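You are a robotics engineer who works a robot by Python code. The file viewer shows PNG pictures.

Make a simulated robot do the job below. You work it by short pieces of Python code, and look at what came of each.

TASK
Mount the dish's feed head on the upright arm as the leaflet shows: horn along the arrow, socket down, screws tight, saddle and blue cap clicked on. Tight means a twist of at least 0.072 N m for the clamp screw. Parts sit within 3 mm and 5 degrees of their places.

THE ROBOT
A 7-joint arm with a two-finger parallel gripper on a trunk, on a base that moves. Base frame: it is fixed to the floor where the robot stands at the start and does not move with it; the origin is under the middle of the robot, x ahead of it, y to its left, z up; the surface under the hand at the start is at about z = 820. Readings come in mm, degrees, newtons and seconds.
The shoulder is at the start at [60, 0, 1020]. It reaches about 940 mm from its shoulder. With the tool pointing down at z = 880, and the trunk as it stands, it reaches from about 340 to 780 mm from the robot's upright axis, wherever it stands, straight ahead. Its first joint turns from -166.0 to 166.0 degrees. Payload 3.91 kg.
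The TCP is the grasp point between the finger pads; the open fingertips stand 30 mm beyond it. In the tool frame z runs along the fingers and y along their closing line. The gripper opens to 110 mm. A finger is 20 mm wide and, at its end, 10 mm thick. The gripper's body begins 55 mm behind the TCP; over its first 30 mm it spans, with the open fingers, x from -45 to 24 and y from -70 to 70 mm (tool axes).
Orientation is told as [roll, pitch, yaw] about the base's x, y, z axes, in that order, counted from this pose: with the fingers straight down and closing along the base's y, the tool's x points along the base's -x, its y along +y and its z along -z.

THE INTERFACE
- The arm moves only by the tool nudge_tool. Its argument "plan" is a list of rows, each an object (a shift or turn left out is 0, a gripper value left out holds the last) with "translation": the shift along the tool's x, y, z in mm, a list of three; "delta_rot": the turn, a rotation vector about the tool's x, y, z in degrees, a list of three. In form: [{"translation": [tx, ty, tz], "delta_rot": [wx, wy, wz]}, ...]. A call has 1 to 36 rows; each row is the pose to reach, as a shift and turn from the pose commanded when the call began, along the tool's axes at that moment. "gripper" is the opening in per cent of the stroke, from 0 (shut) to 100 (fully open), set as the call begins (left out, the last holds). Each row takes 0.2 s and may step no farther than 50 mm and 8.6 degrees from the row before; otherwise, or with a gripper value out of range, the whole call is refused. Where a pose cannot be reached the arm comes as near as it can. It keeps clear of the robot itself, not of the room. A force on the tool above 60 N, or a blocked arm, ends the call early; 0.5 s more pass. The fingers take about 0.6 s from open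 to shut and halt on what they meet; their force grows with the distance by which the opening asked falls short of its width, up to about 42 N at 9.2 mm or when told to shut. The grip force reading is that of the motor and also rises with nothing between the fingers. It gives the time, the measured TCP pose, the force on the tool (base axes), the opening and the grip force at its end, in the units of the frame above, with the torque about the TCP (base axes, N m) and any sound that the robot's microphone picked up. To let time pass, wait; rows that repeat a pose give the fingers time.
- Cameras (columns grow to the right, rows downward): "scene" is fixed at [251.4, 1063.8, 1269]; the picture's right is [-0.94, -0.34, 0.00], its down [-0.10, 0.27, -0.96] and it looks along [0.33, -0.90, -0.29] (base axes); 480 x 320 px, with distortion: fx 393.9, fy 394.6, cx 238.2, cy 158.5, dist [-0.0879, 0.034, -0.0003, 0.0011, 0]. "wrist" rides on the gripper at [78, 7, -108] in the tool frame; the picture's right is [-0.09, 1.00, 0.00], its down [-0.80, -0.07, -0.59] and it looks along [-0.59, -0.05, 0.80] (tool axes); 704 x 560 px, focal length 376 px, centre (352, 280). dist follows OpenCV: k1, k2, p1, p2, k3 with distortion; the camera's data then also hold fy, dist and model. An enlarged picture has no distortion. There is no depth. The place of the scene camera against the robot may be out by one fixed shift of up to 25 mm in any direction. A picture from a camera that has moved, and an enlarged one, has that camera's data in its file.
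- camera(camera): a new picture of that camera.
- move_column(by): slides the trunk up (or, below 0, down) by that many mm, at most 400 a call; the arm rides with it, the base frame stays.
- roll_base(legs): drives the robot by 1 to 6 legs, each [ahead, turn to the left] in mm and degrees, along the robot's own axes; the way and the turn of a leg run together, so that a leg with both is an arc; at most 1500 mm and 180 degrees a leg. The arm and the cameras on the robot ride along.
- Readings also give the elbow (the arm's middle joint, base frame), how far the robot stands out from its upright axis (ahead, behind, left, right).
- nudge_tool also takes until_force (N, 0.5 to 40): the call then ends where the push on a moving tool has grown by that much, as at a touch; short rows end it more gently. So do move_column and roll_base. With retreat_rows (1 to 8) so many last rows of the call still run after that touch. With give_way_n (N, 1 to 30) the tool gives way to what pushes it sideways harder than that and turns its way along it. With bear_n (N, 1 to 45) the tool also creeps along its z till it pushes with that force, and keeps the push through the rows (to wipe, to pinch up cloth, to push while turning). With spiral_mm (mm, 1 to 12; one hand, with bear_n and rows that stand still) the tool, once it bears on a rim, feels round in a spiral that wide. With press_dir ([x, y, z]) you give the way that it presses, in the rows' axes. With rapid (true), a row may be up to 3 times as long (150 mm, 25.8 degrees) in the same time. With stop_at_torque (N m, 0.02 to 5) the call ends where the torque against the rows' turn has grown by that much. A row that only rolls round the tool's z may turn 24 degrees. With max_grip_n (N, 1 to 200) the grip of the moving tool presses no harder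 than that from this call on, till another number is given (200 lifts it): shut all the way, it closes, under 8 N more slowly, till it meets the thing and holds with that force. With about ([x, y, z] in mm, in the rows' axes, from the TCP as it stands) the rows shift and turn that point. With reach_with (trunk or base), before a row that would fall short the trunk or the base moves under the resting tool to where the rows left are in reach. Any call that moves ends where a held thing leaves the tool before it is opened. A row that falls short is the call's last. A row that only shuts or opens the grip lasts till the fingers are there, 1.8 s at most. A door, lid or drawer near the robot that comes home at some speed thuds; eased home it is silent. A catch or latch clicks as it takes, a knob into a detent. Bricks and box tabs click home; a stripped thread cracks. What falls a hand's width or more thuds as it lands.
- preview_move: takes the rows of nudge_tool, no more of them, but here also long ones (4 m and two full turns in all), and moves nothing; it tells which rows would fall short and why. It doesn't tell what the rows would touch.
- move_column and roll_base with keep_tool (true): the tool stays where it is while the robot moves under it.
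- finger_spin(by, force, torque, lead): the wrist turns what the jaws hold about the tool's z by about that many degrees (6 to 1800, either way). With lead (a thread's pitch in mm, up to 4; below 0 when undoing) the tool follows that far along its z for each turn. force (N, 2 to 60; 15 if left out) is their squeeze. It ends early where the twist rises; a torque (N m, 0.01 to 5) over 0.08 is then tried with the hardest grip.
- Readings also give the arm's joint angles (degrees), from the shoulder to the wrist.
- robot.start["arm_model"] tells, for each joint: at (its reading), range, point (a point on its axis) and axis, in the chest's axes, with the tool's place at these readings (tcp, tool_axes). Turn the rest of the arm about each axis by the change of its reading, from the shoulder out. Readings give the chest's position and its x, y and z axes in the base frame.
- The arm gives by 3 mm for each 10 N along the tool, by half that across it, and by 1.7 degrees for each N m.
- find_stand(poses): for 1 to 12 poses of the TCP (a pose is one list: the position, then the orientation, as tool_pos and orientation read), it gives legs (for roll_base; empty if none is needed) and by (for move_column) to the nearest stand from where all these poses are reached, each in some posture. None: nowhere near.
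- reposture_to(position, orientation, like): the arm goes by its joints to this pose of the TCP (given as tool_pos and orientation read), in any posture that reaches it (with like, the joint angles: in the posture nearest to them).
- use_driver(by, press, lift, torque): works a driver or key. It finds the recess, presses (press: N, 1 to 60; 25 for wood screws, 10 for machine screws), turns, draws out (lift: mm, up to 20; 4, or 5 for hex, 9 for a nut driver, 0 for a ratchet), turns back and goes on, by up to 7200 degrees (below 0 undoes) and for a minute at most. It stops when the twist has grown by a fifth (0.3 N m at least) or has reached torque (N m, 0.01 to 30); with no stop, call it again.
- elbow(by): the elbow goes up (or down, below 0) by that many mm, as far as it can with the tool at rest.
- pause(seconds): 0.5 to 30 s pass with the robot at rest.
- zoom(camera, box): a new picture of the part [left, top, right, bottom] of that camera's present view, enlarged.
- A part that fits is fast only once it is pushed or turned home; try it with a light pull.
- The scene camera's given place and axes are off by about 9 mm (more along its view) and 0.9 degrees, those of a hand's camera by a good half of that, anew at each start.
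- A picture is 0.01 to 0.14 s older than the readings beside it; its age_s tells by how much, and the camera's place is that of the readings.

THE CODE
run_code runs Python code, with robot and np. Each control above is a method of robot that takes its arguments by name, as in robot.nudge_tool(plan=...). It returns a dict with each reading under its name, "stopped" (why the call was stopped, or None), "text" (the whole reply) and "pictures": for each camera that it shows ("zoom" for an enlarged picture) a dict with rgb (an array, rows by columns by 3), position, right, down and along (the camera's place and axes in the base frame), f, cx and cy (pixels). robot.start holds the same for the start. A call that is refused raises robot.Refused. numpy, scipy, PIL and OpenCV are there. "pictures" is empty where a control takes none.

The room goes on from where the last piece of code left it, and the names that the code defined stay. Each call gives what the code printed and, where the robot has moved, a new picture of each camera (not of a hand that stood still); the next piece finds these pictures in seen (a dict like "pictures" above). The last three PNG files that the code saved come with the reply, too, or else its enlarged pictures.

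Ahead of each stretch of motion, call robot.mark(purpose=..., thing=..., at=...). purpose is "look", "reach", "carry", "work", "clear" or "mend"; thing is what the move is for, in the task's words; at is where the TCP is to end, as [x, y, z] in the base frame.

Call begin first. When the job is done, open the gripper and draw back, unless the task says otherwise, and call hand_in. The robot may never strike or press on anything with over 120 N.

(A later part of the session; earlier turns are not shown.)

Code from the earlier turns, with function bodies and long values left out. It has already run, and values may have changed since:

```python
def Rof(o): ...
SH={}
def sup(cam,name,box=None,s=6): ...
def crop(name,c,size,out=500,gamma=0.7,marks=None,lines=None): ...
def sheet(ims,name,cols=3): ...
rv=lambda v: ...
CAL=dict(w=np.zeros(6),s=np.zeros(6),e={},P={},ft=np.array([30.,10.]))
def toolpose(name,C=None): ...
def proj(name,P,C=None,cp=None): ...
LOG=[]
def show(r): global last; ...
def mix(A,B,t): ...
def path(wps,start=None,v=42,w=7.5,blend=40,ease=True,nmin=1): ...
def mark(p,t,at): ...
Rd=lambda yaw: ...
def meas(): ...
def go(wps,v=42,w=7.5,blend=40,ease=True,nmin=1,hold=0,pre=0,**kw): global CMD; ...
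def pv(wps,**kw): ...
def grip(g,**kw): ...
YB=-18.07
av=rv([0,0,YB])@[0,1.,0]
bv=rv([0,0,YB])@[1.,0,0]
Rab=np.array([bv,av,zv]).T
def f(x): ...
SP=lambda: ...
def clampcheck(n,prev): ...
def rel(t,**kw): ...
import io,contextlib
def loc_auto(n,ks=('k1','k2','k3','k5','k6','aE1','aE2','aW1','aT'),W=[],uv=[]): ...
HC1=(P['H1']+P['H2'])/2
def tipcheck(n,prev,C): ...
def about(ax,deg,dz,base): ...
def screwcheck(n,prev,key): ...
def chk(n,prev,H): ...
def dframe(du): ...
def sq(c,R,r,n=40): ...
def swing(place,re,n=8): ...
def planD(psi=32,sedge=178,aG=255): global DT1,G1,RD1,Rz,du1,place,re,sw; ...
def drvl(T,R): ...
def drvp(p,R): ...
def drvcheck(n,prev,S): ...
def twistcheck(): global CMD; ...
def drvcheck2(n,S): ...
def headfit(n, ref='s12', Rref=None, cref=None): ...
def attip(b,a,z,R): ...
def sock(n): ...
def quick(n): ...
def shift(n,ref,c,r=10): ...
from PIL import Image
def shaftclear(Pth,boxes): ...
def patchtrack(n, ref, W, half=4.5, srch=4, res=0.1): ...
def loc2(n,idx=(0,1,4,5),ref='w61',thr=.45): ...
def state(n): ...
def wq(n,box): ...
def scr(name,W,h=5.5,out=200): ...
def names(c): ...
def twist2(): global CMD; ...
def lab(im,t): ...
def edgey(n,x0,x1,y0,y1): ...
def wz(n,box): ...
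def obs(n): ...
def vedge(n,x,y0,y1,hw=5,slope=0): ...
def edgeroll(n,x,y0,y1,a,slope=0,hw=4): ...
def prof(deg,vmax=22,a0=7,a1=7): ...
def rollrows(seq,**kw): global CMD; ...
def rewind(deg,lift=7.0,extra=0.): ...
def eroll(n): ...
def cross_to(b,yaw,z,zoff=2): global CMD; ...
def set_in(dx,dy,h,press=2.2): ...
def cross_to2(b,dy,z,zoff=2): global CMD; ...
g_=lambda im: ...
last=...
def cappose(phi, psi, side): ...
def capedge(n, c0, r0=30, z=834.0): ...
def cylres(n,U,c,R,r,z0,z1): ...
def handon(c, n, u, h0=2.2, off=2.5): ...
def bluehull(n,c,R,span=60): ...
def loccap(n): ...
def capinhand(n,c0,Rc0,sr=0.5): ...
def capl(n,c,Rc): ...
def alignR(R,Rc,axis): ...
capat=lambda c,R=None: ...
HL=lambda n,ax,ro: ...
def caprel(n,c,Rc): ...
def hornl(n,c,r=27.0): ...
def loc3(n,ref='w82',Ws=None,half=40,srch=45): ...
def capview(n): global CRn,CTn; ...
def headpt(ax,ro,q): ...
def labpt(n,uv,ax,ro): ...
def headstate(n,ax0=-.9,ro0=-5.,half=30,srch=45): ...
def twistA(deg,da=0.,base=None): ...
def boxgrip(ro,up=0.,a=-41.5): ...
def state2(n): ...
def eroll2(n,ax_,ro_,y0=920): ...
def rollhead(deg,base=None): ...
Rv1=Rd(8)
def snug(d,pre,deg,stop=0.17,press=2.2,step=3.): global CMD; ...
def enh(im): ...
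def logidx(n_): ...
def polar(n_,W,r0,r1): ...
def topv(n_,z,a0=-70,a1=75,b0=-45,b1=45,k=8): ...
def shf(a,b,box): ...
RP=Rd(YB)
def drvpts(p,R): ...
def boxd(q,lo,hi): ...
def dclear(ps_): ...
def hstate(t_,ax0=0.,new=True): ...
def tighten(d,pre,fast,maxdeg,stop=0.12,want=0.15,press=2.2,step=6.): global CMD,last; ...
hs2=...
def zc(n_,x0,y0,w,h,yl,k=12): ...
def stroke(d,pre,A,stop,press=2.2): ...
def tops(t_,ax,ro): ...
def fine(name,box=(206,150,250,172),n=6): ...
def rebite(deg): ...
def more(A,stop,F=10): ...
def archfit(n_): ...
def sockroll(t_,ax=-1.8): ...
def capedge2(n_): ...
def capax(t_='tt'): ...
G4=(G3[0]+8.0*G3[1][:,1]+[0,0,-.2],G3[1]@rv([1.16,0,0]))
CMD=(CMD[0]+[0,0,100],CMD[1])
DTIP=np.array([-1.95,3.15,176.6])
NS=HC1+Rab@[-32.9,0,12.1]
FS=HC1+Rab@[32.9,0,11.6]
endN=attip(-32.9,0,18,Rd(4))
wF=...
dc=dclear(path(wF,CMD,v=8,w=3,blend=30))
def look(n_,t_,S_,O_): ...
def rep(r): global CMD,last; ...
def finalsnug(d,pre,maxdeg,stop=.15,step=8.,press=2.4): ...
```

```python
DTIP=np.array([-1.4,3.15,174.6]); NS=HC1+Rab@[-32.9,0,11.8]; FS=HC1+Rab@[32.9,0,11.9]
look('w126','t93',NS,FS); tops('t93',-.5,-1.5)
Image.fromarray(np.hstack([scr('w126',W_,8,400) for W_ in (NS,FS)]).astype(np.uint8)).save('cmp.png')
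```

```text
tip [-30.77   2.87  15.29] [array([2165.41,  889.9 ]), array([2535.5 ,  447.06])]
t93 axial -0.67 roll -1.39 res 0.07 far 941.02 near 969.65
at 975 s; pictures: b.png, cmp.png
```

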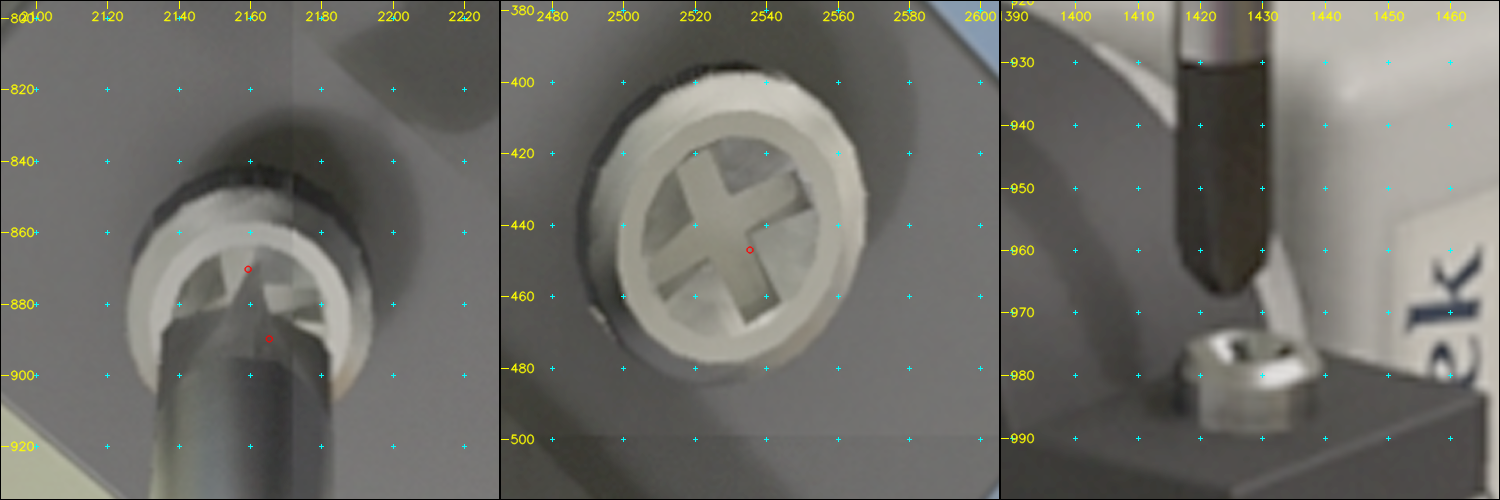

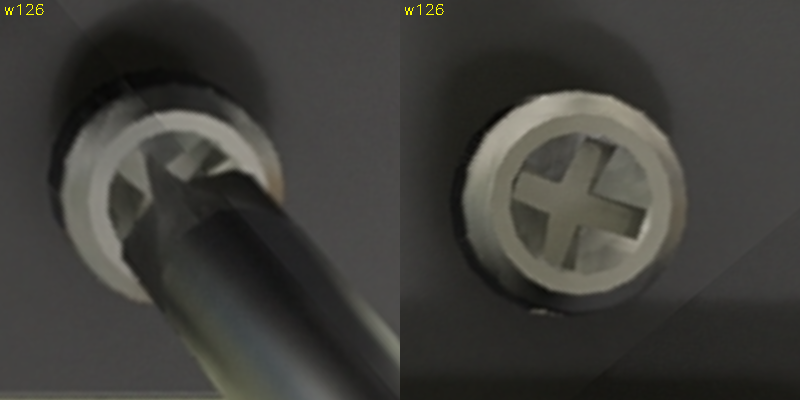

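```python
DTIP=np.array([-3.15,3.05,174.6])
pl=[dict(translation=[-1.1,0.1,-0.5],delta_rot=[0,0,float(a)]) for a in prof(-101,a0=10,a1=9)]
mark('mend','near clamp screw',attip(-32.9,0,8.5,Rd(-80))[0])
r=rep(robot.nudge_tool(plan=pl,about=[float(x) for x in DTIP]))
look('w127','t94',NS,FS); tops('t94',-.6,-1.4)
```

```text
976.6 tip [-34.   -2.4  15.2] yaw -52.6 screw 37 F [-0.2, 0.0, -1.0] T [-0.03, -0.04, 0.01] None [] [140.0, -260.0]
tip [-33.78  -1.56  16.98] [array([2172.9 ,  869.64]), array([2459.94, 1234.98])]
t94 axial -0.67 roll -1.40 res 0.05 far 940.95 near 973.47
at 977 s; pictures: scene, wrist, b.png
```

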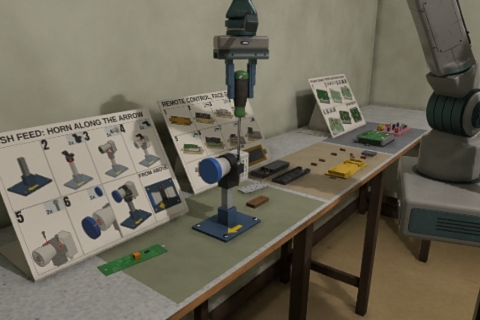

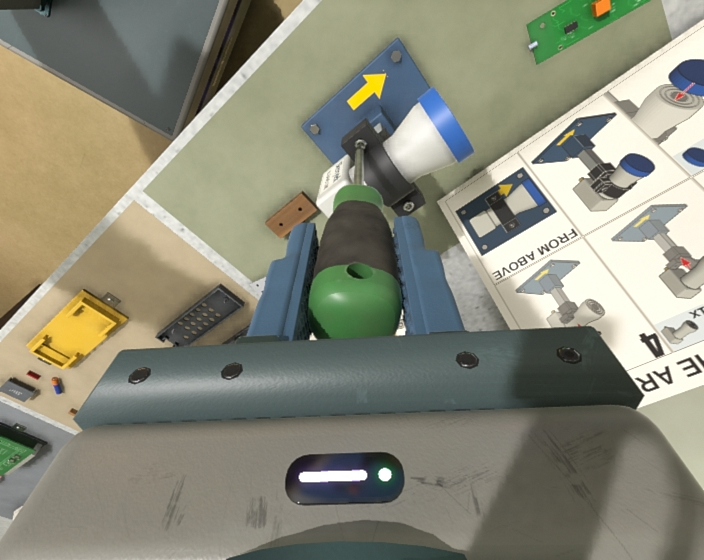

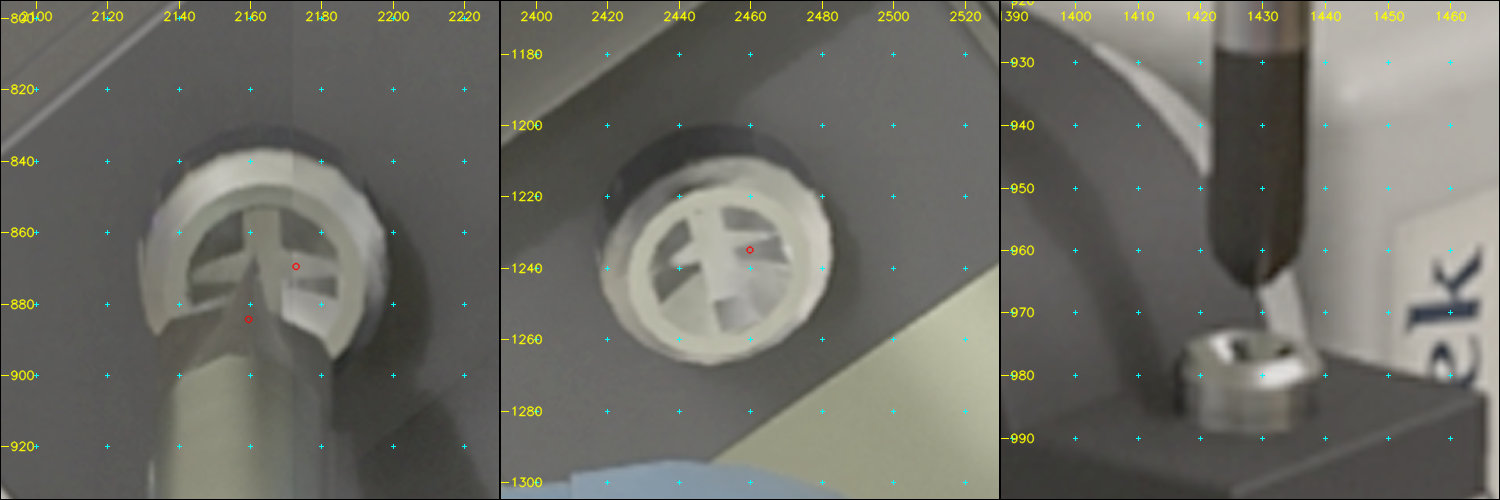

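```python
finalsnug([0.,0.5,3.9],-4.,110,stop=.13,step=5.)
for n_ in ('t95','t96'):
    a_=capax(n_); tops(n_,a_,-1.5); print(a_,archfit(n_),'ear',shf('t52',n_,(1392,990,1440,1012))[0],'near',shf('t52',n_,(1412,966,1444,992))[0])
look('w128','t97',NS,FS)
Image.fromarray(np.hstack([scr('w128',W_,8,400) for W_ in (NS,FS)]).astype(np.uint8)).save('cmp.png')
```

```text
977.4 tip [-32.9  -0.4  13.2] yaw -48.4 screw 32 F [0.2, -0.1, -0.9] T [0.02, -0.01, -0.06] None [] [140.0, -250.0]
979.6 tip [-32.7   0.3   8.6] yaw -72.0 screw 56 F [-0.3, 0.9, 1.3] T [0.14, 0.04, 0.06] stopped in row 8: the torque grew by the amount asked; the commanded pose is now the measured one [] [120.0, -280.0]
980.5 tip [-32.6   0.2  18.4] yaw -70.4 screw 54 F [-0.3, 0.7, -2.1] T [0.01, 0.0, 0.0] None [] [120.0, -280.0]
t95 axial -0.52 roll -1.44 res 0.06 far 940.98 near 973.73
-1.6255104415440655 (np.float64(927.1601572282499), np.float64(0.2793732995733428)) ear [1.12 0.51] near [0.13 0.14]
t96 axial -0.59 roll -1.44 res 0.05 far 941.00 near 973.73
-1.6190918950926516 (np.float64(927.1424812069775), np.float64(0.2709507519181514)) ear [1.1  0.49] near [0.12 0.12]
tip [-32.39  -0.53  17.83] [array([2157.91,  864.39]), array([2552.75, 1129.16])]
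at 982 s; pictures: scene, wrist, b.png, cmp.png
```

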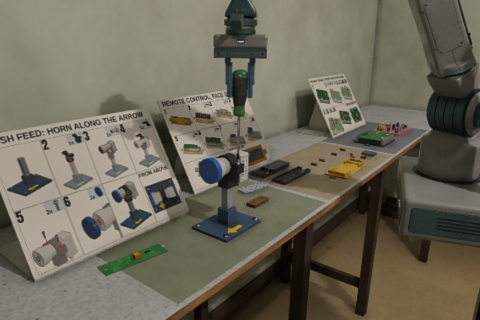

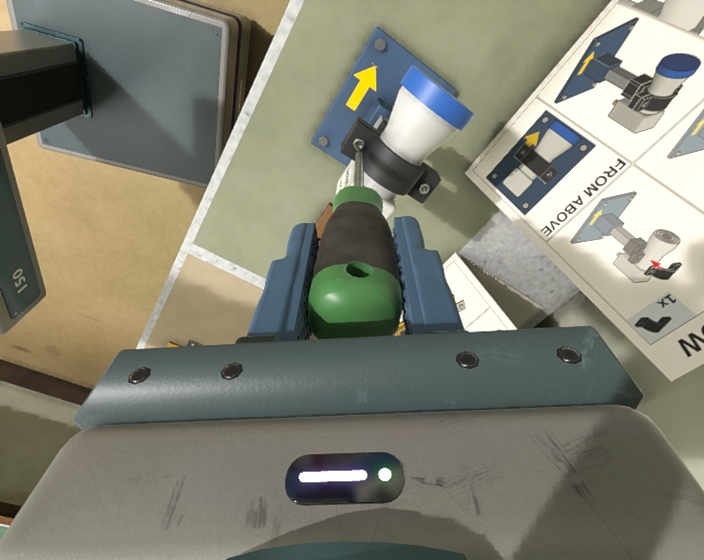

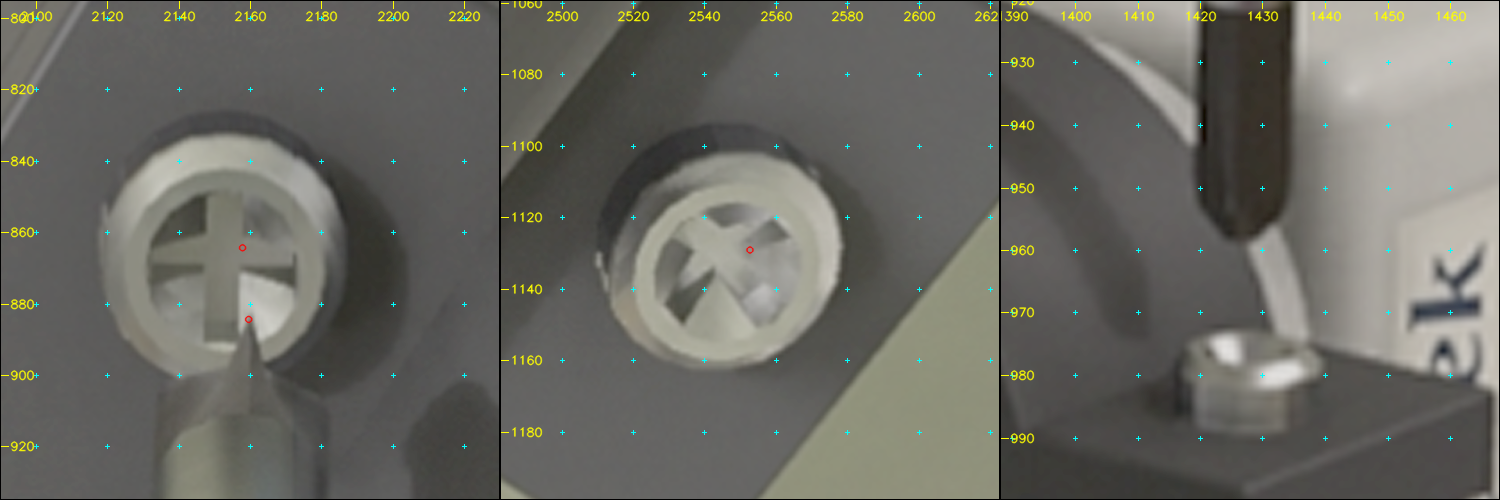

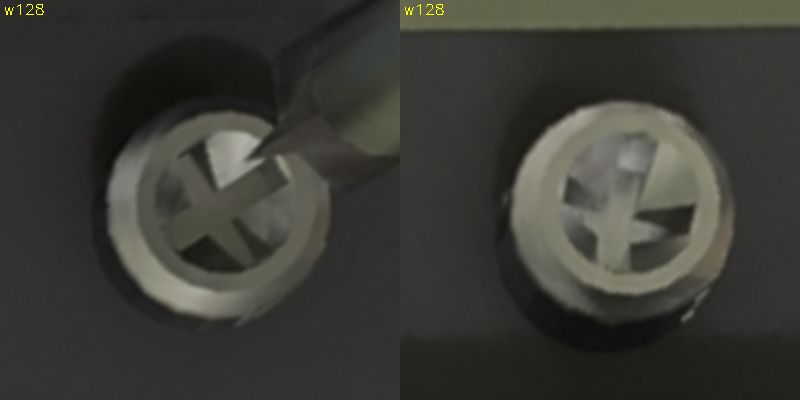

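```python
DTIP=np.array([-5.1,2.75,174.6]); FS=HC1+Rab@[32.9,0,12.0]; CMD=meas()
wX=[attip(-32,0,41,Rd(-62)),attip(32,0,41,Rd(-25)),attip(32.9,0,17.5,Rd(-14))]
print(dclear(path(wX,CMD,v=5,w=4,blend=10)))
mark('mend','far clamp screw',wX[-1][0])
r=go(wX,v=16,w=8.2,blend=10,hold=1)
look('w129','t98',FS,NS); tops('t98',-.6,-1.4); print(capax())
```

```text
[ 3.3  3.4  4.1  6.9 10.  11.5 11.8 11.8 11.8 11.8 11.8 11.8 11.8 11.8 11.8 11.8 11.2  9.3  6.4  4.5  4.5  4.6  4.7]
rows 11
t: 984.0
tool_pos: [593.5, 214.9, 1172.4]
orientation: [0.1, 0.0, -14.1]
force: [-0.3, 0.2, -1.4]
ft_torque: [0.01, 0.01, 0.03]
width: 32.6
grip_force: 41.2
joint angles: [-36.5, 32.2, -23.8, 72.2, 12.8, 78.2, 27.3]
elbow: [253.8, 124.4, 1410.1]
joints allow a turn about the tool's z of: [170.0, -220.0]
robot x, y, heading: [1.4, -2.4, 0.1]
chest position: [0.3, 1.5, 1108.7]
aim [ 593.94  213.87 1171.46] [  0.   0. -14.] meas [ 594.31  215.1  1172.81] [  0.08   0.16 -14.12]
tip [32.47  1.62 19.01] [array([2145.26,  887.18]), array([2143.88,  296.96])]
t98 axial -0.60 roll -1.45 res 0.06 far 940.87 near 973.75
-1.6038790862966152
at 984 s; pictures: scene, wrist, b.png
```

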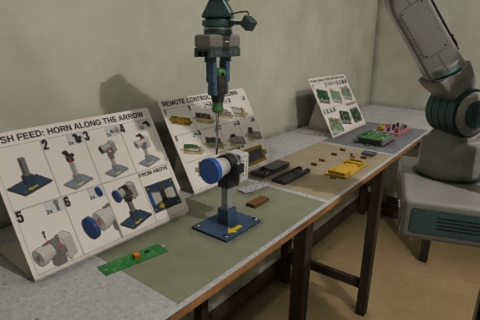

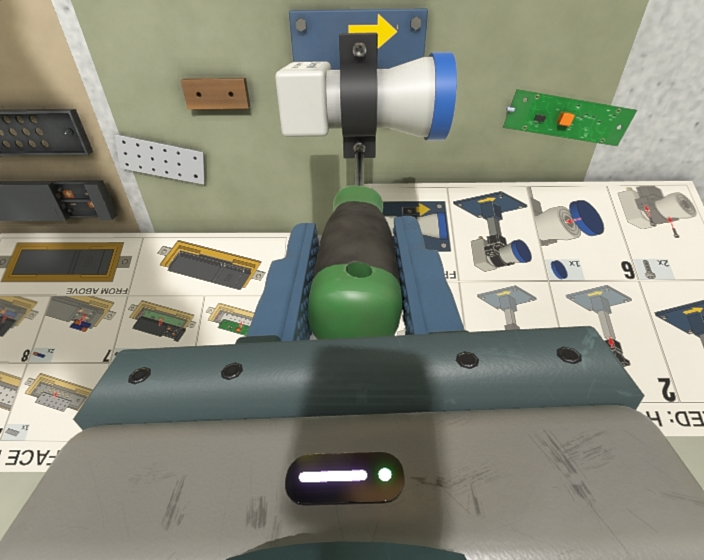

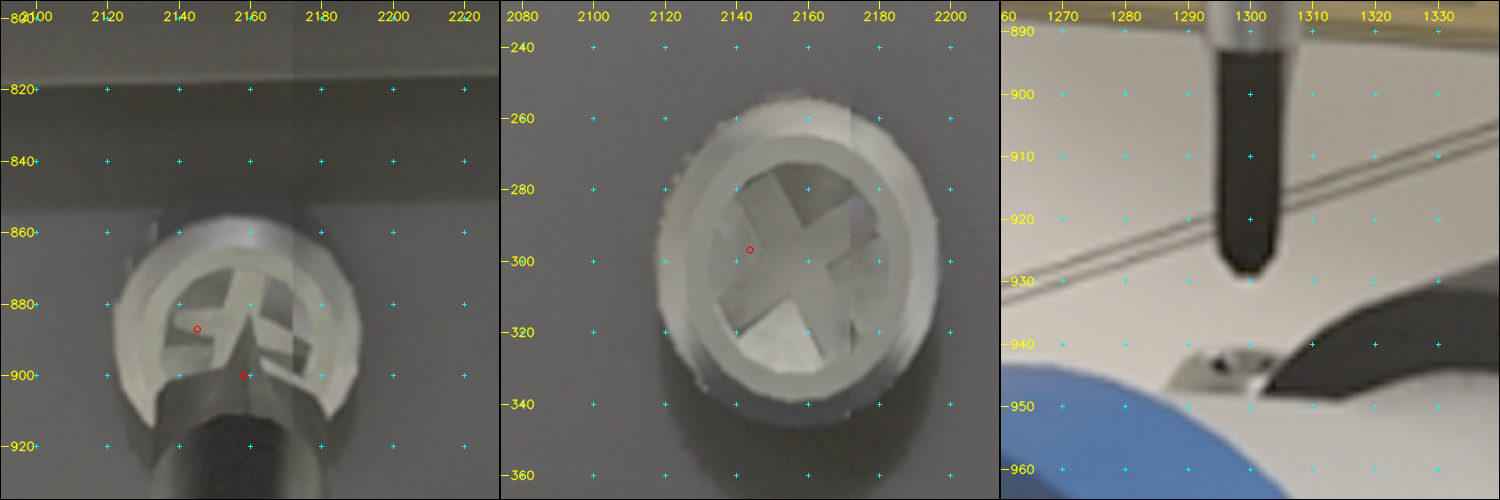

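```python
mark('mend','far clamp screw',attip(32.9,0,8.6,Rd(-90))[0])
finalsnug([-0.6,-0.2,5.7],7.,150,stop=.14,step=8.,press=1.7)
for n_ in ('t99','t100'):
    a_=capax(n_); tops(n_,-.8,-1.); print(a_,archfit(n_),'ear',shf('t52',n_,(1392,990,1440,1012))[0],'near',shf('t52',n_,(1412,966,1444,992))[0])
look('w130','t101',FS,NS); tops('t101',-.8,-1.)
Image.fromarray(np.hstack([scr('w130',W_,8,400) for W_ in (NS,FS)]).astype(np.uint8)).save('cmp.png')
```

```text
984.7 tip [32.6  1.1 14.2] yaw -21.2 screw 5 F [0.7, 0.7, -1.6] T [-0.01, -0.02, 0.01] None [] [160.0, -230.0]
989.3 tip [32.7 -1.   6.6] yaw -169.3 screw 63 F [-0.2, -0.9, 4.3] T [-0.14, 0.16, 0.06] None [] [10.0, -360.0]
990.3 tip [34.2  0.8 16.9] yaw -167.6 screw 62 F [0.1, -0.3, -1.0] T [-0.03, 0.02, 0.0] None [] [10.0, -360.0]
t99 axial -1.87 roll 1.38 res 0.04 far 941.71 near 971.73
-1.6457905953614045 (np.float64(926.7967070238608), np.float64(0.20742853062391164)) ear [-1.14 -0.2 ] near [-0.25 -0.57]
t100 axial -1.87 roll 1.38 res 0.04 far 941.76 near 972.62
-1.5699127228648422 (np.float64(926.7857029202221), np.float64(0.2243767470693955)) ear [-1.19 -0.17] near [-0.23 -0.57]
tip [34.8   1.32 16.65] [array([2160.55,  907.  ]), array([1958.31, 1317.71])]
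t101 axial -1.87 roll 1.35 res 0.06 far 941.76 near 972.60
at 992 s; pictures: scene, wrist, b.png, cmp.png
```

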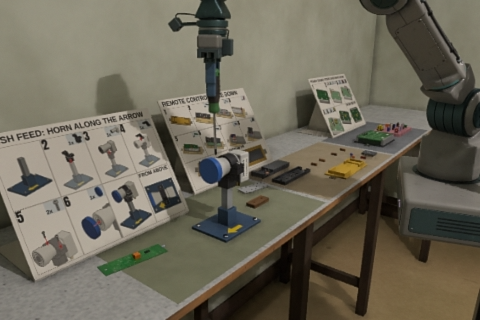

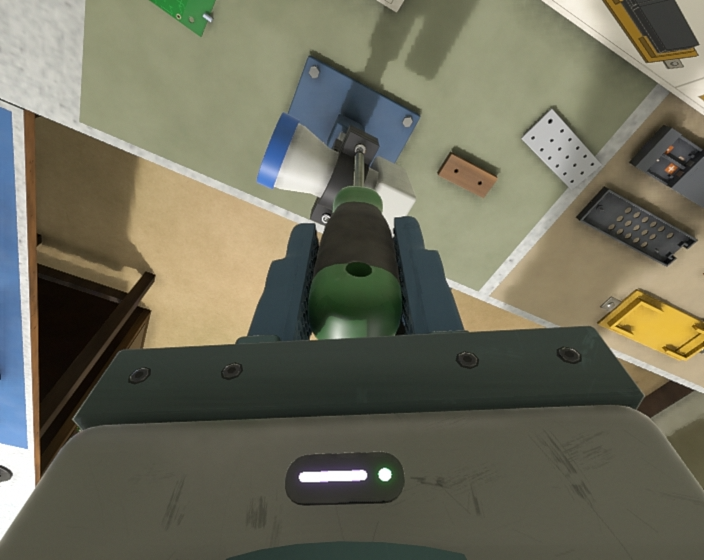

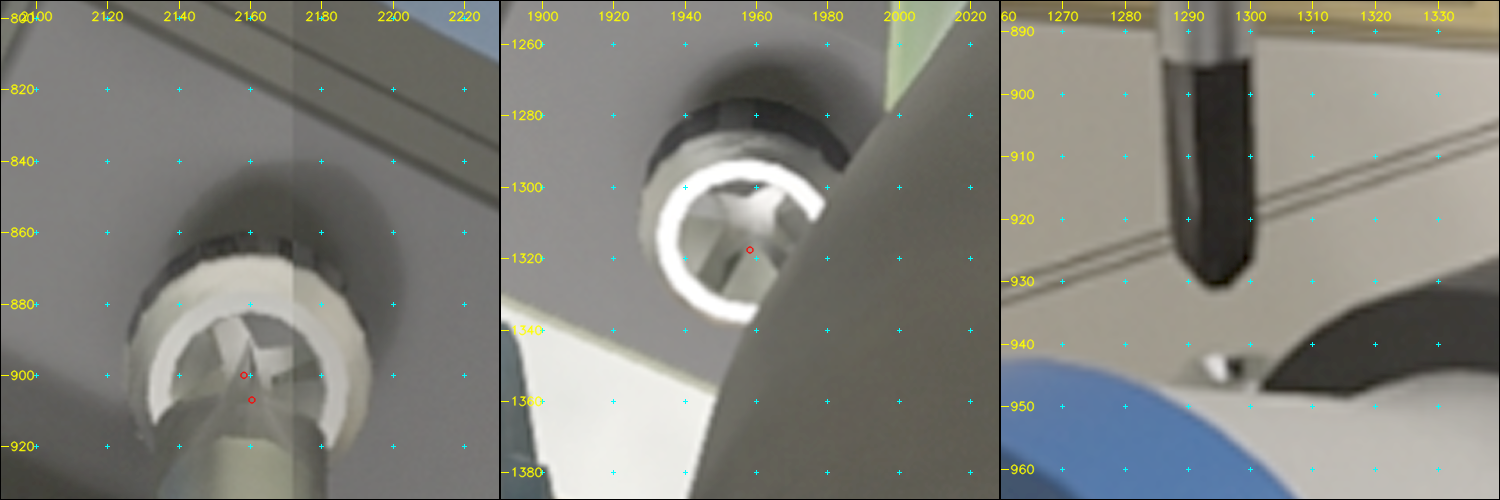

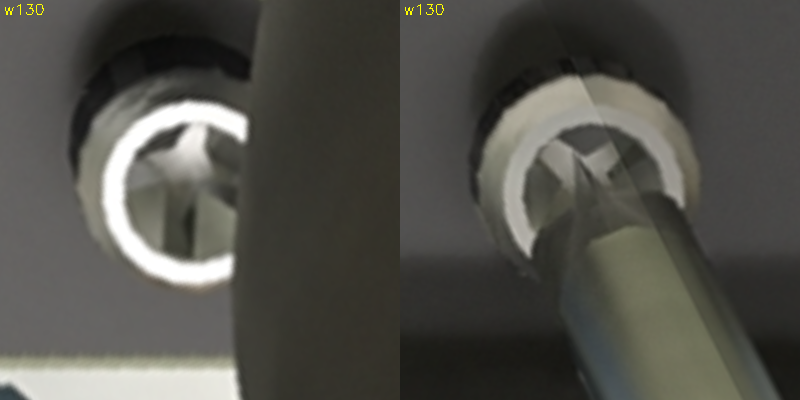

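```python
DTIP=np.array([-5.9,2.75,174.6]); CMD=meas(); FS=HC1+Rab@[32.9,0,11.7]; NS=HC1+Rab@[-32.9,0,12.1]
wP=[attip(39,-4,31,Rd(-150)),attip(38,-82,25,Rd(-85)),attip(17,-86,-60,Rd(-30)),attip(16.5,-76,-100,RP)]
wB=[attip(16.5,-86,-102,RP),attip(20,-86,-30,Rd(-5)),attip(40,-80,27,Rd(12)),attip(40,-4,32,Rd(32)),attip(32.9,0,17.5,Rd(38))]
BXS=[((-25,-60,-50),(24,-20,23)),((-25,-14,-25),(25,14,26)),((-43,-14,-25),(43,14,8)),((-32,18,-32),(32,70,32))]
d1_=dclear(path(wP,CMD,v=6,w=6,blend=22)); d2_=dclear(path(wB,(wP[-1][0]+5*av,RP),v=6,w=3,blend=22)); print(d1_,d2_); assert d1_[:-4].min()>4 and d2_[2:].min()>4
P0_=wP[-1]
mark('mend','feed head, to centre it in the clamp',P0_[0]+9*av)
r=go(wP,v=22,w=8.2,blend=22)
s_=10.5; hist=[]
pp_=lambda s:(P0_[0]+s*av-[0,0,float(np.clip(.45*(s-6),0,4))],RP)
with contextlib.redirect_stdout(io.StringIO()):
    r=go([pp_(6),pp_(s_)],v=3,blend=1); axp=-1.85; rop=1.4
    for it in range(60):
        ax_,rop,res_=hs2('tt',axp,rop); v_=ax_-axp; axp=ax_; hist.append((round(s_,1),round(ax_,2),rop,res_,round(float(np.array(last['force'])@av),1),last['force'][2],last['t']))
        if ax_+max(0,min(v_,.5))>0.6 or s_>27: break
        if v_<0.12:
            s_+=float(np.clip(0.6*(1.2-ax_),.9,2.)); r=go([pp_(s_)],v=3,blend=1,ease=False)
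    mark('mend','far clamp screw',wB[-1][0])
r=go(wB,v=24,w=8,blend=22,hold=1)
for h_ in hist: print(h_)
look('w131','t102',FS,NS); tops('t102',axp,rop); print(capax(),archfit('t102'))
Image.fromarray(np.hstack([scr('w131',W_,8,400) for W_ in (NS,FS)]).astype(np.uint8)).save('cmp.png')
```

```text
[ 6.4  7.7  9.3 10.6 11.2 12.2 13.  12.8 12.6 12.4 12.3 12.1 11.9 12.6 15.  18.  20.4 21.7 22.  21.8 21.6 21.4 21.4 21.4 21.4 21.6 21.8 22.  22.2 19.8 16.2
 13.1 11.   9.2  7.2  5.4  4.   3.   2.6] [-0.1  4.5  9.5 11.5 12.3 12.9 13.5 14.1 15.3 17.7 21.  22.7 22.6 22.4 22.2 21.8 21.4 21.  20.7 20.5 20.6 20.6 20.1 18.7 16.5 14.6 13.6 13.8 13.9 14.  14.2
 14.3 14.5 13.9 12.3 11.4  9.7  7.2  5.6  4.7]
rows 21
t: 996.4
tool_pos: [554.4, 145.4, 1053.6]
orientation: [-0.2, 0.1, -17.9]
force: [0.1, -0.6, -0.3]
ft_torque: [0.01, 0.01, -0.01]
width: 32.6
grip_force: 40.7
joint angles: [-35.6, 29.4, -25.5, 97.9, 14.7, 56.3, 22.6]
elbow: [245.0, 110.5, 1424.6]
joints allow a turn about the tool's z of: [190.0, -250.0]
robot x, y, heading: [1.4, -2.4, 0.1]
chest position: [0.3, 1.4, 1108.9]
aim [ 553.93  147.36 1053.96] [  0.     0.   -18.07] meas [ 553.78  146.64 1054.95] [ -0.27   0.14 -17.97]
rows 13
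t: 1003.8
tool_pos: [596.1, 209.5, 1172.9]
orientation: [-0.1, 0.1, 38.3]
force: [-0.5, -0.3, -1.0]
ft_torque: [0.02, 0.03, 0.0]
width: 32.5
grip_force: 40.4
joint angles: [-29.5, 31.1, -12.9, 72.0, 6.7, 77.8, -21.4]
elbow: [263.0, 103.7, 1414.6]
joints allow a turn about the tool's z of: [220.0, -160.0]
robot x, y, heading: [1.4, -2.4, 0.1]
chest position: [0.8, -0.4, 1109.5]
aim [ 596.6   209.51 1171.46] [ 0.  0. 38.] meas [ 596.33  209.56 1172.67] [-0.21  0.17 38.24]
(10.5, -1.7, 1.46, 0.04, -6.6, -0.2, 997.6)
(10.5, -1.65, 1.49, 0.04, -6.6, -0.2, 997.6)
(12.2, -1.22, 1.42, 0.04, -8.6, -1.1, 998.4)
(12.2, -1.12, 1.38, 0.07, -8.6, -1.1, 998.4)
(13.6, -0.62, 1.03, 0.05, -9.4, -0.4, 999.2)
(13.6, -0.51, 1.11, 0.04, -9.4, -0.4, 999.2)
(14.6, -0.0, 1.02, 0.04, -10.8, -2.0, 999.8)
(14.6, 0.2, 1.03, 0.04, -10.8, -2.0, 999.8)
(14.6, 0.28, 1.0, 0.04, -10.8, -2.0, 999.8)
(15.5, 0.95, 0.83, 0.05, -9.7, -3.8, 1000.6)
tip [33.   -0.9  18.58] [array([2163.28,  895.18]), array([2599.45,  552.15])]
t102 axial 1.26 roll 0.67 res 0.05 far 941.41 near 972.79
1.0276474035849787 (np.float64(926.8016778355606), np.float64(0.15223283985168665))
at 1004 s; pictures: scene, wrist, b.png, cmp.png
```

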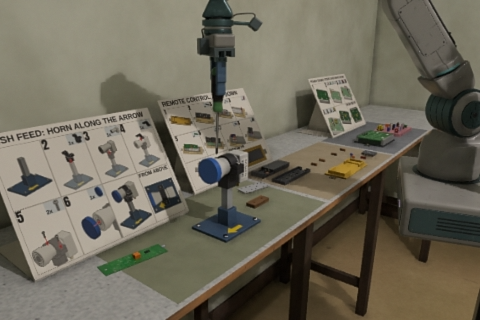

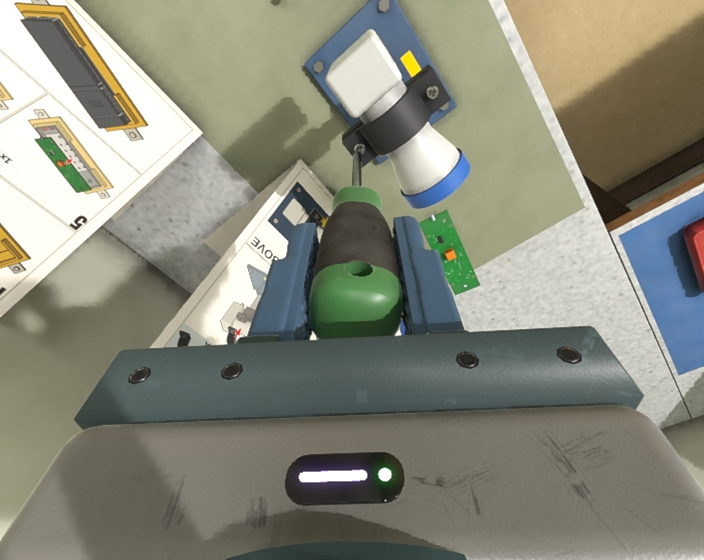

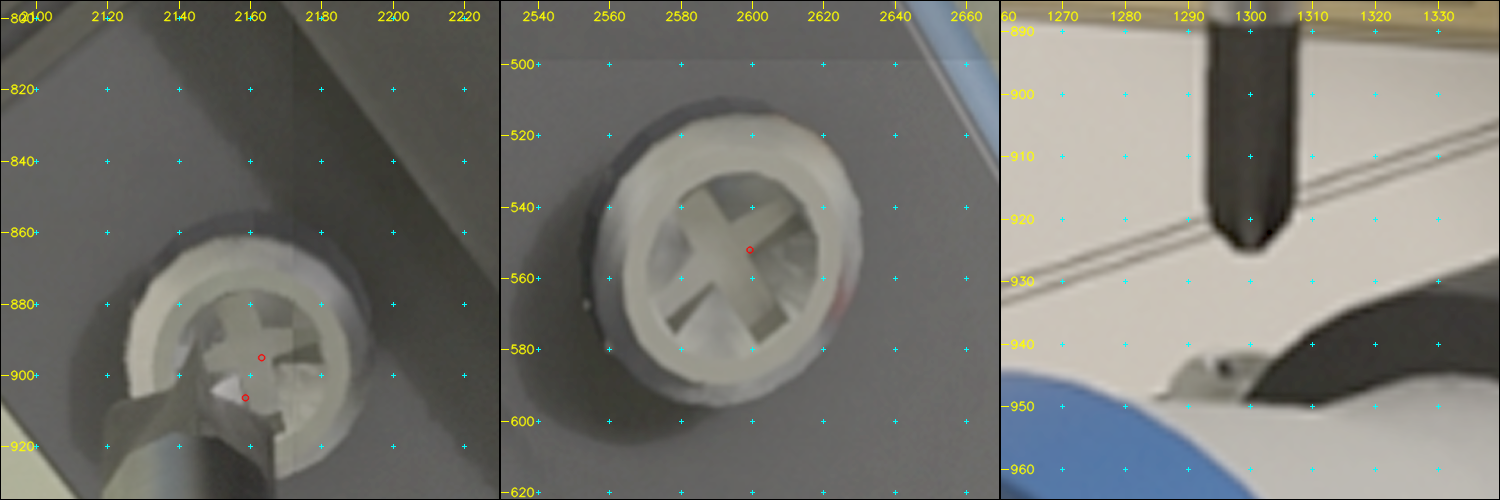

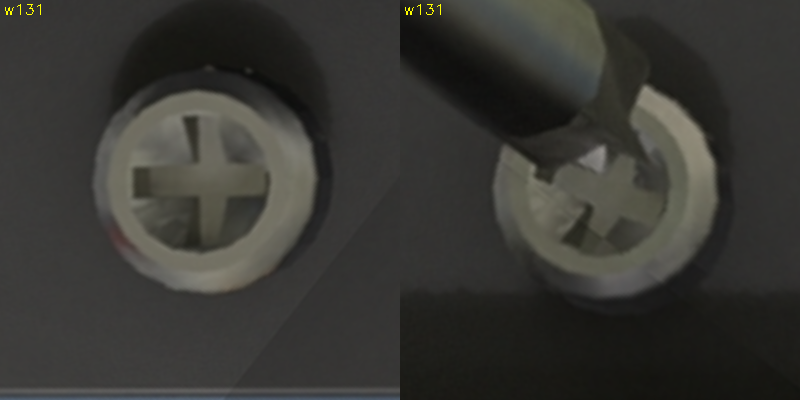

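```python
DTIP=np.array([-5.9,0.8,174.0])
def sockedge(n_):
    im=SH[n_]['rgb'][1100:1110,1418:1455].astype(float); w_=((im[...,0]-im[...,2])/(im[...,0]+im[...,2])).mean(0); w_=np.clip((w_-0.2)/0.12,0,1)
    i0=int(np.argmax(w_>=.99)); return 1418+i0+w_[i0:i0+27].sum()
srl=lambda n_,ax:0.37+(sockedge(n_)-1438+1.47*(ax+1.35))/2.05
print([(n_,round(srl(n_,a_),2),r_) for n_,a_,r_ in (('t47',-.9,-5.1),('t43',-.77,-5.0),('t38',-1,-4),('t52',-1.35,.37),('t94',-.67,-1.4),('t102',1.26,.67))])
RL=rv(av*(-9.0))@Rd(YB+90)
wS=[attip(33,-2,42,Rd(44)),attip(-44,-30,42,rv(av*(-5))@Rd(66)),attip(-42,-32,-45,RL),attip(-28.5,-32,-55,RL)]
BXS=[((-22.6,-57,-50),(22.5,-21,22.5)),((-25,-14,-25),(25,15,26)),((-43,-14,-25),(43,15,8)),((-32,18,-32),(32,70,32))]
print(dclear(path(wS,CMD,v=6,w=3,blend=16))); pv(wS,v=20,blend=16)
wN=[attip(-42,-32,-42,rv(av*(-8))@Rd(74)),attip(-42,-28,30,rv(av*(-2))@Rd(80)),attip(-35,0,32,Rd(84)),attip(-32.9,0,17.5,Rd(85))]
print(dclear(path(wN,attip(-20,-32,-55,RL),v=5,w=3,blend=14)))
```

```text
[('t47', np.float64(-5.21), -5.1), ('t43', np.float64(-5.14), -5.0), ('t38', np.float64(-4.6), -4), ('t52', np.float64(0.37), 0.37), ('t94', np.float64(-1.53), -1.4), ('t102', np.float64(0.55), 0.67)]
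[ 6.2  5.9  6.8  9.4 11.3 12.5 12.7 12.7 12.7 12.7 12.7 12.8 13.2 13.7 14.4 15.2 16.5 18.7 20.3 20.5 19.5 18.2 17.6 14.9 13.7 13.8 14.  14.1 14.2 14.3 14.4
 14.6 14.7 14.6 11.8  7.5  4.8  3.5]
13 every row is in reach
[-3.   0.3  4.5  9.  12.6 14.4 14.1 13.8 13.5 13.3 13.  12.7 12.4 12.2 11.9 11.8 12.9 15.  15.9 15.9 13.9 12.  10.8  9.8  8.3  6.3  5.4  4.9  4.7]
at 1004 s; pictures: scene, wrist
```

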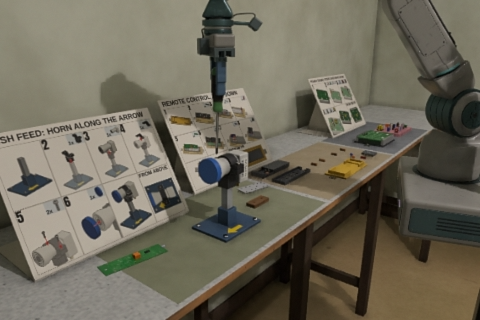

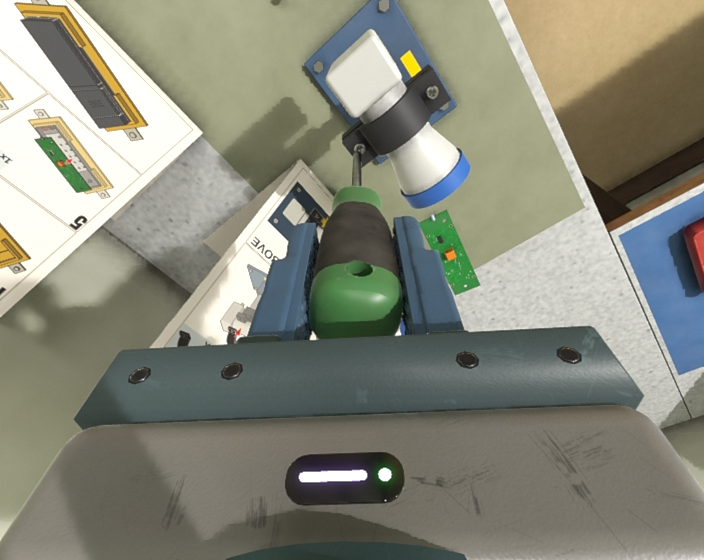

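```python
P0_=wS[-1]
mark('mend','feed head, to set it where the clamp holds',P0_[0]+9*bv)
r=go(wS,v=20,w=8,blend=16)
s_=11.; hist=[]
with contextlib.redirect_stdout(io.StringIO()):
    r=go([(P0_[0]+s_*bv,RL)],v=3.5,blend=1); rop=.6
    for it in range(50):
        quick('tt'); ro_=float(srl('tt',1.15)); v_=rop-ro_; rop=ro_; Fb=-float(np.array(last['force'])@bv); hist.append((s_,round(ro_,2),round(Fb,1),last['t']))
        if ro_-max(0,min(v_,.8))<-4.1 or s_>27 or Fb>8: break
        if v_<0.2:
            s_+=2.5; r=go([(P0_[0]+s_*bv,RL)],v=3,blend=1,ease=False)
    mark('mend','near clamp screw',wN[-1][0])
r=go(wN,v=22,w=8,blend=14,hold=1)
print(hist)
def look(n_,t_,S_,O_):
    sup('wrist',n_,[240,0,480,260]); CAL['e'][n_]=np.zeros(6); quick(t_)
    tp_,Rt_=toolpose(n_); print('tip',(tp_+Rt_@DTIP-HC1)@Rab,[proj(n_,W_) for W_ in (S_,O_)])
    sheet([crop(n_,(2150,895),140,500,.6,marks=[proj(n_,S_),proj(n_,tp_+Rt_@DTIP)]),crop(n_,proj(n_,O_),140,500,.6,marks=[proj(n_,O_)]),crop(t_,(1300,925) if (S_-HC1)@bv>0 else (1428,960),80,500,.6)],'b.png',3)
look('w132','t103',NS,FS); tops('t103',1.1,float(srl('t103',1.1))); print(capax(),archfit('t103'),'ear',shf('t52','t103',(1392,990,1440,1012))[0],'near',shf('t52','t103',(1412,966,1444,992))[0])
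Image.fromarray(np.hstack([scr('w132',W_,8,400) for W_ in (NS,FS)]).astype(np.uint8)).save('cmp.png')
```

```text
rows 13
t: 1006.7
tool_pos: [504.1, 206.1, 1096.0]
orientation: [-8.6, 0.2, 71.9]
force: [0.4, 0.5, -0.4]
ft_torque: [0.01, -0.03, 0.03]
width: 32.5
grip_force: 40.4
joint angles: [-34.7, 18.3, -8.6, 105.0, -4.6, 50.8, -42.6]
elbow: [191.9, 87.3, 1458.8]
joints allow a turn about the tool's z of: [270.0, -140.0]
robot x, y, heading: [1.4, -2.4, 0.1]
chest position: [1.0, -0.2, 1109.3]
aim [ 504.3   206.52 1096.34] [-9.    0.   71.93] meas [ 504.12  207.   1095.99] [-8.76  0.16 71.84]
rows 10
t: 1013.2
tool_pos: [536.6, 227.9, 1172.2]
orientation: [0.2, 0.0, 85.3]
force: [-0.5, 0.2, -1.1]
ft_torque: [0.01, 0.05, 0.01]
width: 32.5
grip_force: 39.9
joint angles: [-30.2, 23.1, -6.1, 84.2, 2.5, 72.9, -61.6]
elbow: [220.7, 88.8, 1443.7]
joints allow a turn about the tool's z of: [280.0, -120.0]
robot x, y, heading: [1.4, -2.4, 0.1]
chest position: [1.0, -0.5, 1109.3]
aim [ 537.28  229.77 1170.86] [ 0.  0. 85.] meas [ 536.78  228.83 1171.93] [ 0.03 -0.06 85.23]
[(11.0, -0.69, 2.2, 1008.1), (11.0, -0.86, 2.2, 1008.1), (13.5, -2.14, 4.1, 1008.8), (13.5, -2.23, 4.1, 1008.8), (16.0, -2.9, 5.6, 1009.7), (16.0, -2.91, 5.6, 1009.7), (18.5, -3.37, 5.3, 1010.2), (18.5, -3.36, 5.3, 1010.2), (21.0, -3.91, 6.6, 1010.8)]
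tip [-33.07  -0.38  18.47] [array([2141.59,  896.47]), array([1633.59,  815.52])]
t103 axial 2.01 roll -3.52 res 0.06 far 941.75 near 973.19
0.8312585201870206 (np.float64(926.9540096768577), np.float64(0.1667620276350604)) ear [-1.19  0.35] near [-0.32 -0.28]
at 1013 s; pictures: scene, wrist, b.png, cmp.png
```

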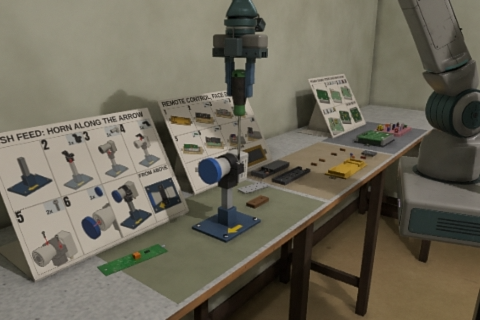

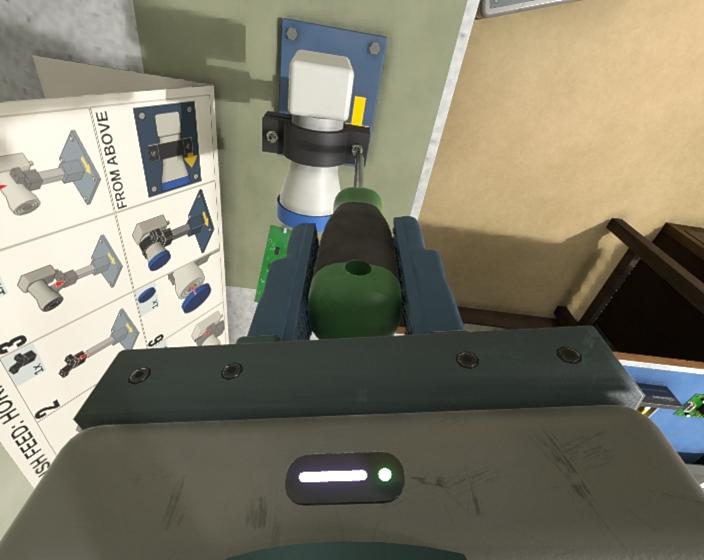

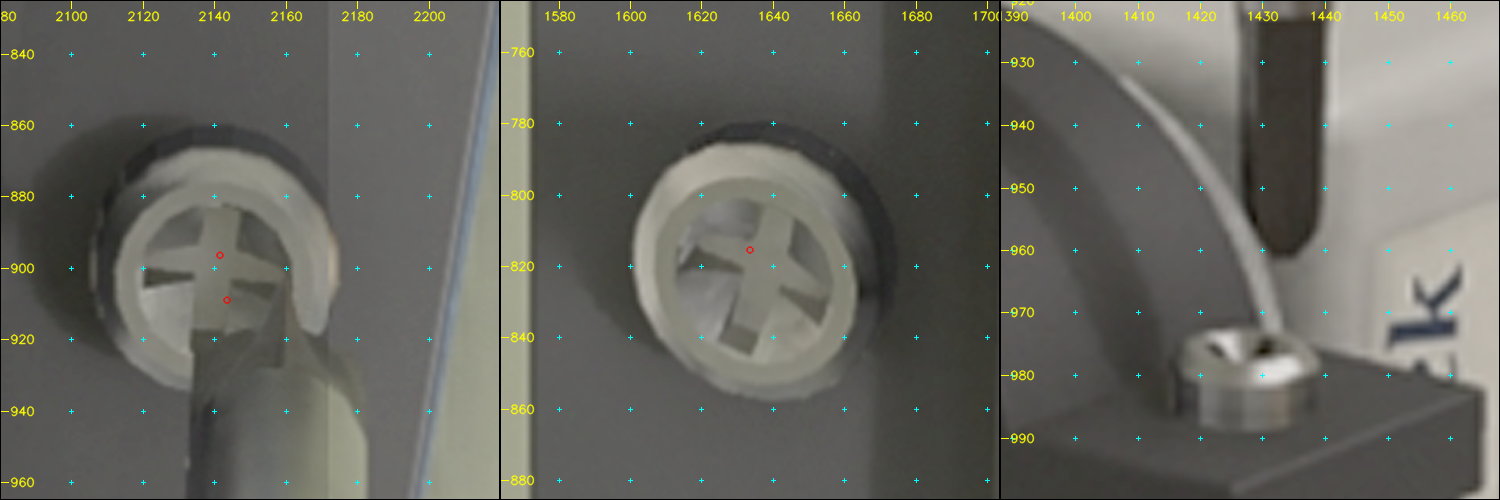

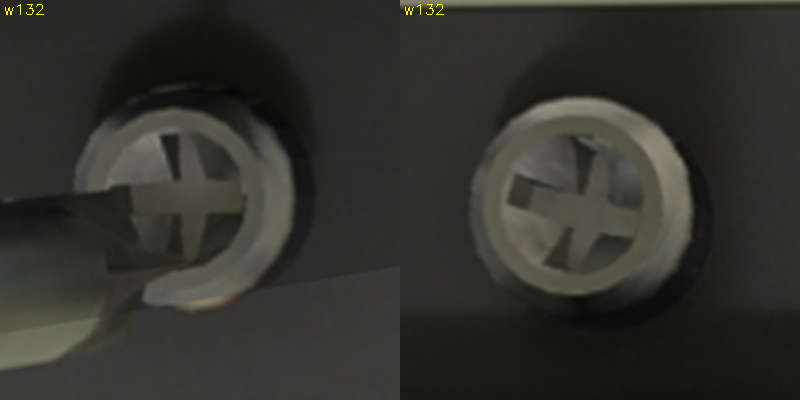

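```python
DTIP=np.array([-7.0,2.7,174.0])
def seat(d,pre,A,need,stop=.35,press=1.5):
    ab=[float(x) for x in DTIP]; dx,dy,h=[float(x) for x in d]; out=[]
    out.append(robot.nudge_tool(plan=[dict(translation=[dx*k,dy*k,(h-1.5)*k],delta_rot=[0,0,pre*k]) for k in (.55,1.)],about=ab)); y0=out[0]['orientation'][2]
    zi=1.5+3.3+press; seq=[(3.,.5),(zi-1,1.),(zi,3.)]+[(zi+a*.8/360,a) for a in A]
    r=robot.nudge_tool(plan=[dict(translation=[0,0,float(z)],delta_rot=[0,0,float(a)]) for z,a in seq],about=ab,stop_at_torque=stop); out.append(r)
    for it in range(3):
        done=(y0-r['orientation'][2])%360
        if not r['stopped'] or r['ft_torque'][2]>=.12 or done>need+10: break
        left=need+14-done; st=float(np.clip(left/34,1.3,2.5)); dz=max(0,(4-r['force'][2])*.3)
        r=robot.nudge_tool(plan=[dict(translation=[0,0,float(dz)],delta_rot=[0,0,float(a)]) for a in np.arange(.7,left,st)[:36]],about=ab,stop_at_torque=stop); out.append(r)
    out.append(robot.nudge_tool(plan=[dict(translation=[0,0,-z],delta_rot=[0,0,-a]) for z,a in ((2.5,1.5),(7.,2.5),(10.,2.5))],about=ab))
    for r in out: rep(r)
def after(n_,t_,S_,O_,ax,ro):
    look(n_,t_,S_,O_); o=tops(t_,ax,ro); print('cap',round(capax(),2),archfit(t_),'ear',shf('t52',t_,(1392,990,1440,1012))[0],'near',shf('t52',t_,(1412,966,1444,992))[0])
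    Image.fromarray(np.hstack([scr(n_,W_,8,400) for W_ in (NS,FS)]).astype(np.uint8)).save('cmp.png')
A_=list(np.arange(10,102,7.)); A_+=list(A_[-1]+np.arange(4.5,37,4.5)); A_+=list(A_[-1]+np.arange(2.5,26,2.5)); print(len(A_),A_[-1])
mark('mend','near clamp screw',attip(-32.9,0,8.5,Rd(-70))[0])
seat([0.,-2.5,5.9],2.,A_,153)
after('w133','t104',NS,FS,1.5,-4.3)
```

```text
32 162.0
1014.0 tip [-33.2   0.1  13.9] yaw 83.3 screw 81 F [0.0, 1.7, -0.1] T [0.0, 0.0, 0.01] None [] [270.0, -120.0]
1021.3 tip [-33.5   2.5   8.9] yaw -73.8 screw 58 F [-0.8, 0.6, 0.9] T [0.09, 0.04, 0.05] stopped in row 35: the torque grew by the amount asked; the commanded pose is now the measured one [] [110.0, -280.0]
1022.6 tip [-34.1   1.9   9.6] yaw -76.2 screw 60 F [1.3, -0.7, -0.3] T [-0.02, -0.01, 0.02] stopped in row 5: the torque grew by the amount asked; the commanded pose is now the measured one [] [110.0, -280.0]
1023.6 tip [-33.5   2.7   9.1] yaw -76.8 screw 61 F [0.2, 0.0, 0.1] T [0.08, -0.02, -0.02] stopped in row 4: the torque grew by the amount asked; the commanded pose is now the measured one [] [110.0, -320.0]
1024.6 tip [-33.3   3.4   9.1] yaw -77.9 screw 62 F [0.0, -1.4, 0.7] T [0.0, -0.02, 0.03] stopped in row 4: the torque grew by the amount asked; the commanded pose is now the measured one [] [110.0, -320.0]
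1025.7 tip [-32.3   3.9  19.2] yaw -75.5 screw 60 F [0.1, 0.7, -1.1] T [-0.01, 0.0, 0.0] None [] [110.0, -280.0]
tip [-33.17   2.45  19.12] [array([2151.03,  917.73]), array([2565.84, 1141.7 ])]
t104 axial 1.20 roll -4.91 res 0.05 far 941.88 near 973.97
cap 1.47 (np.float64(927.4947369961311), np.float64(0.20527802229932482)) ear [-1.42  1.22] near [-0.52  0.58]
at 1026 s; pictures: scene, wrist, b.png, cmp.png
```

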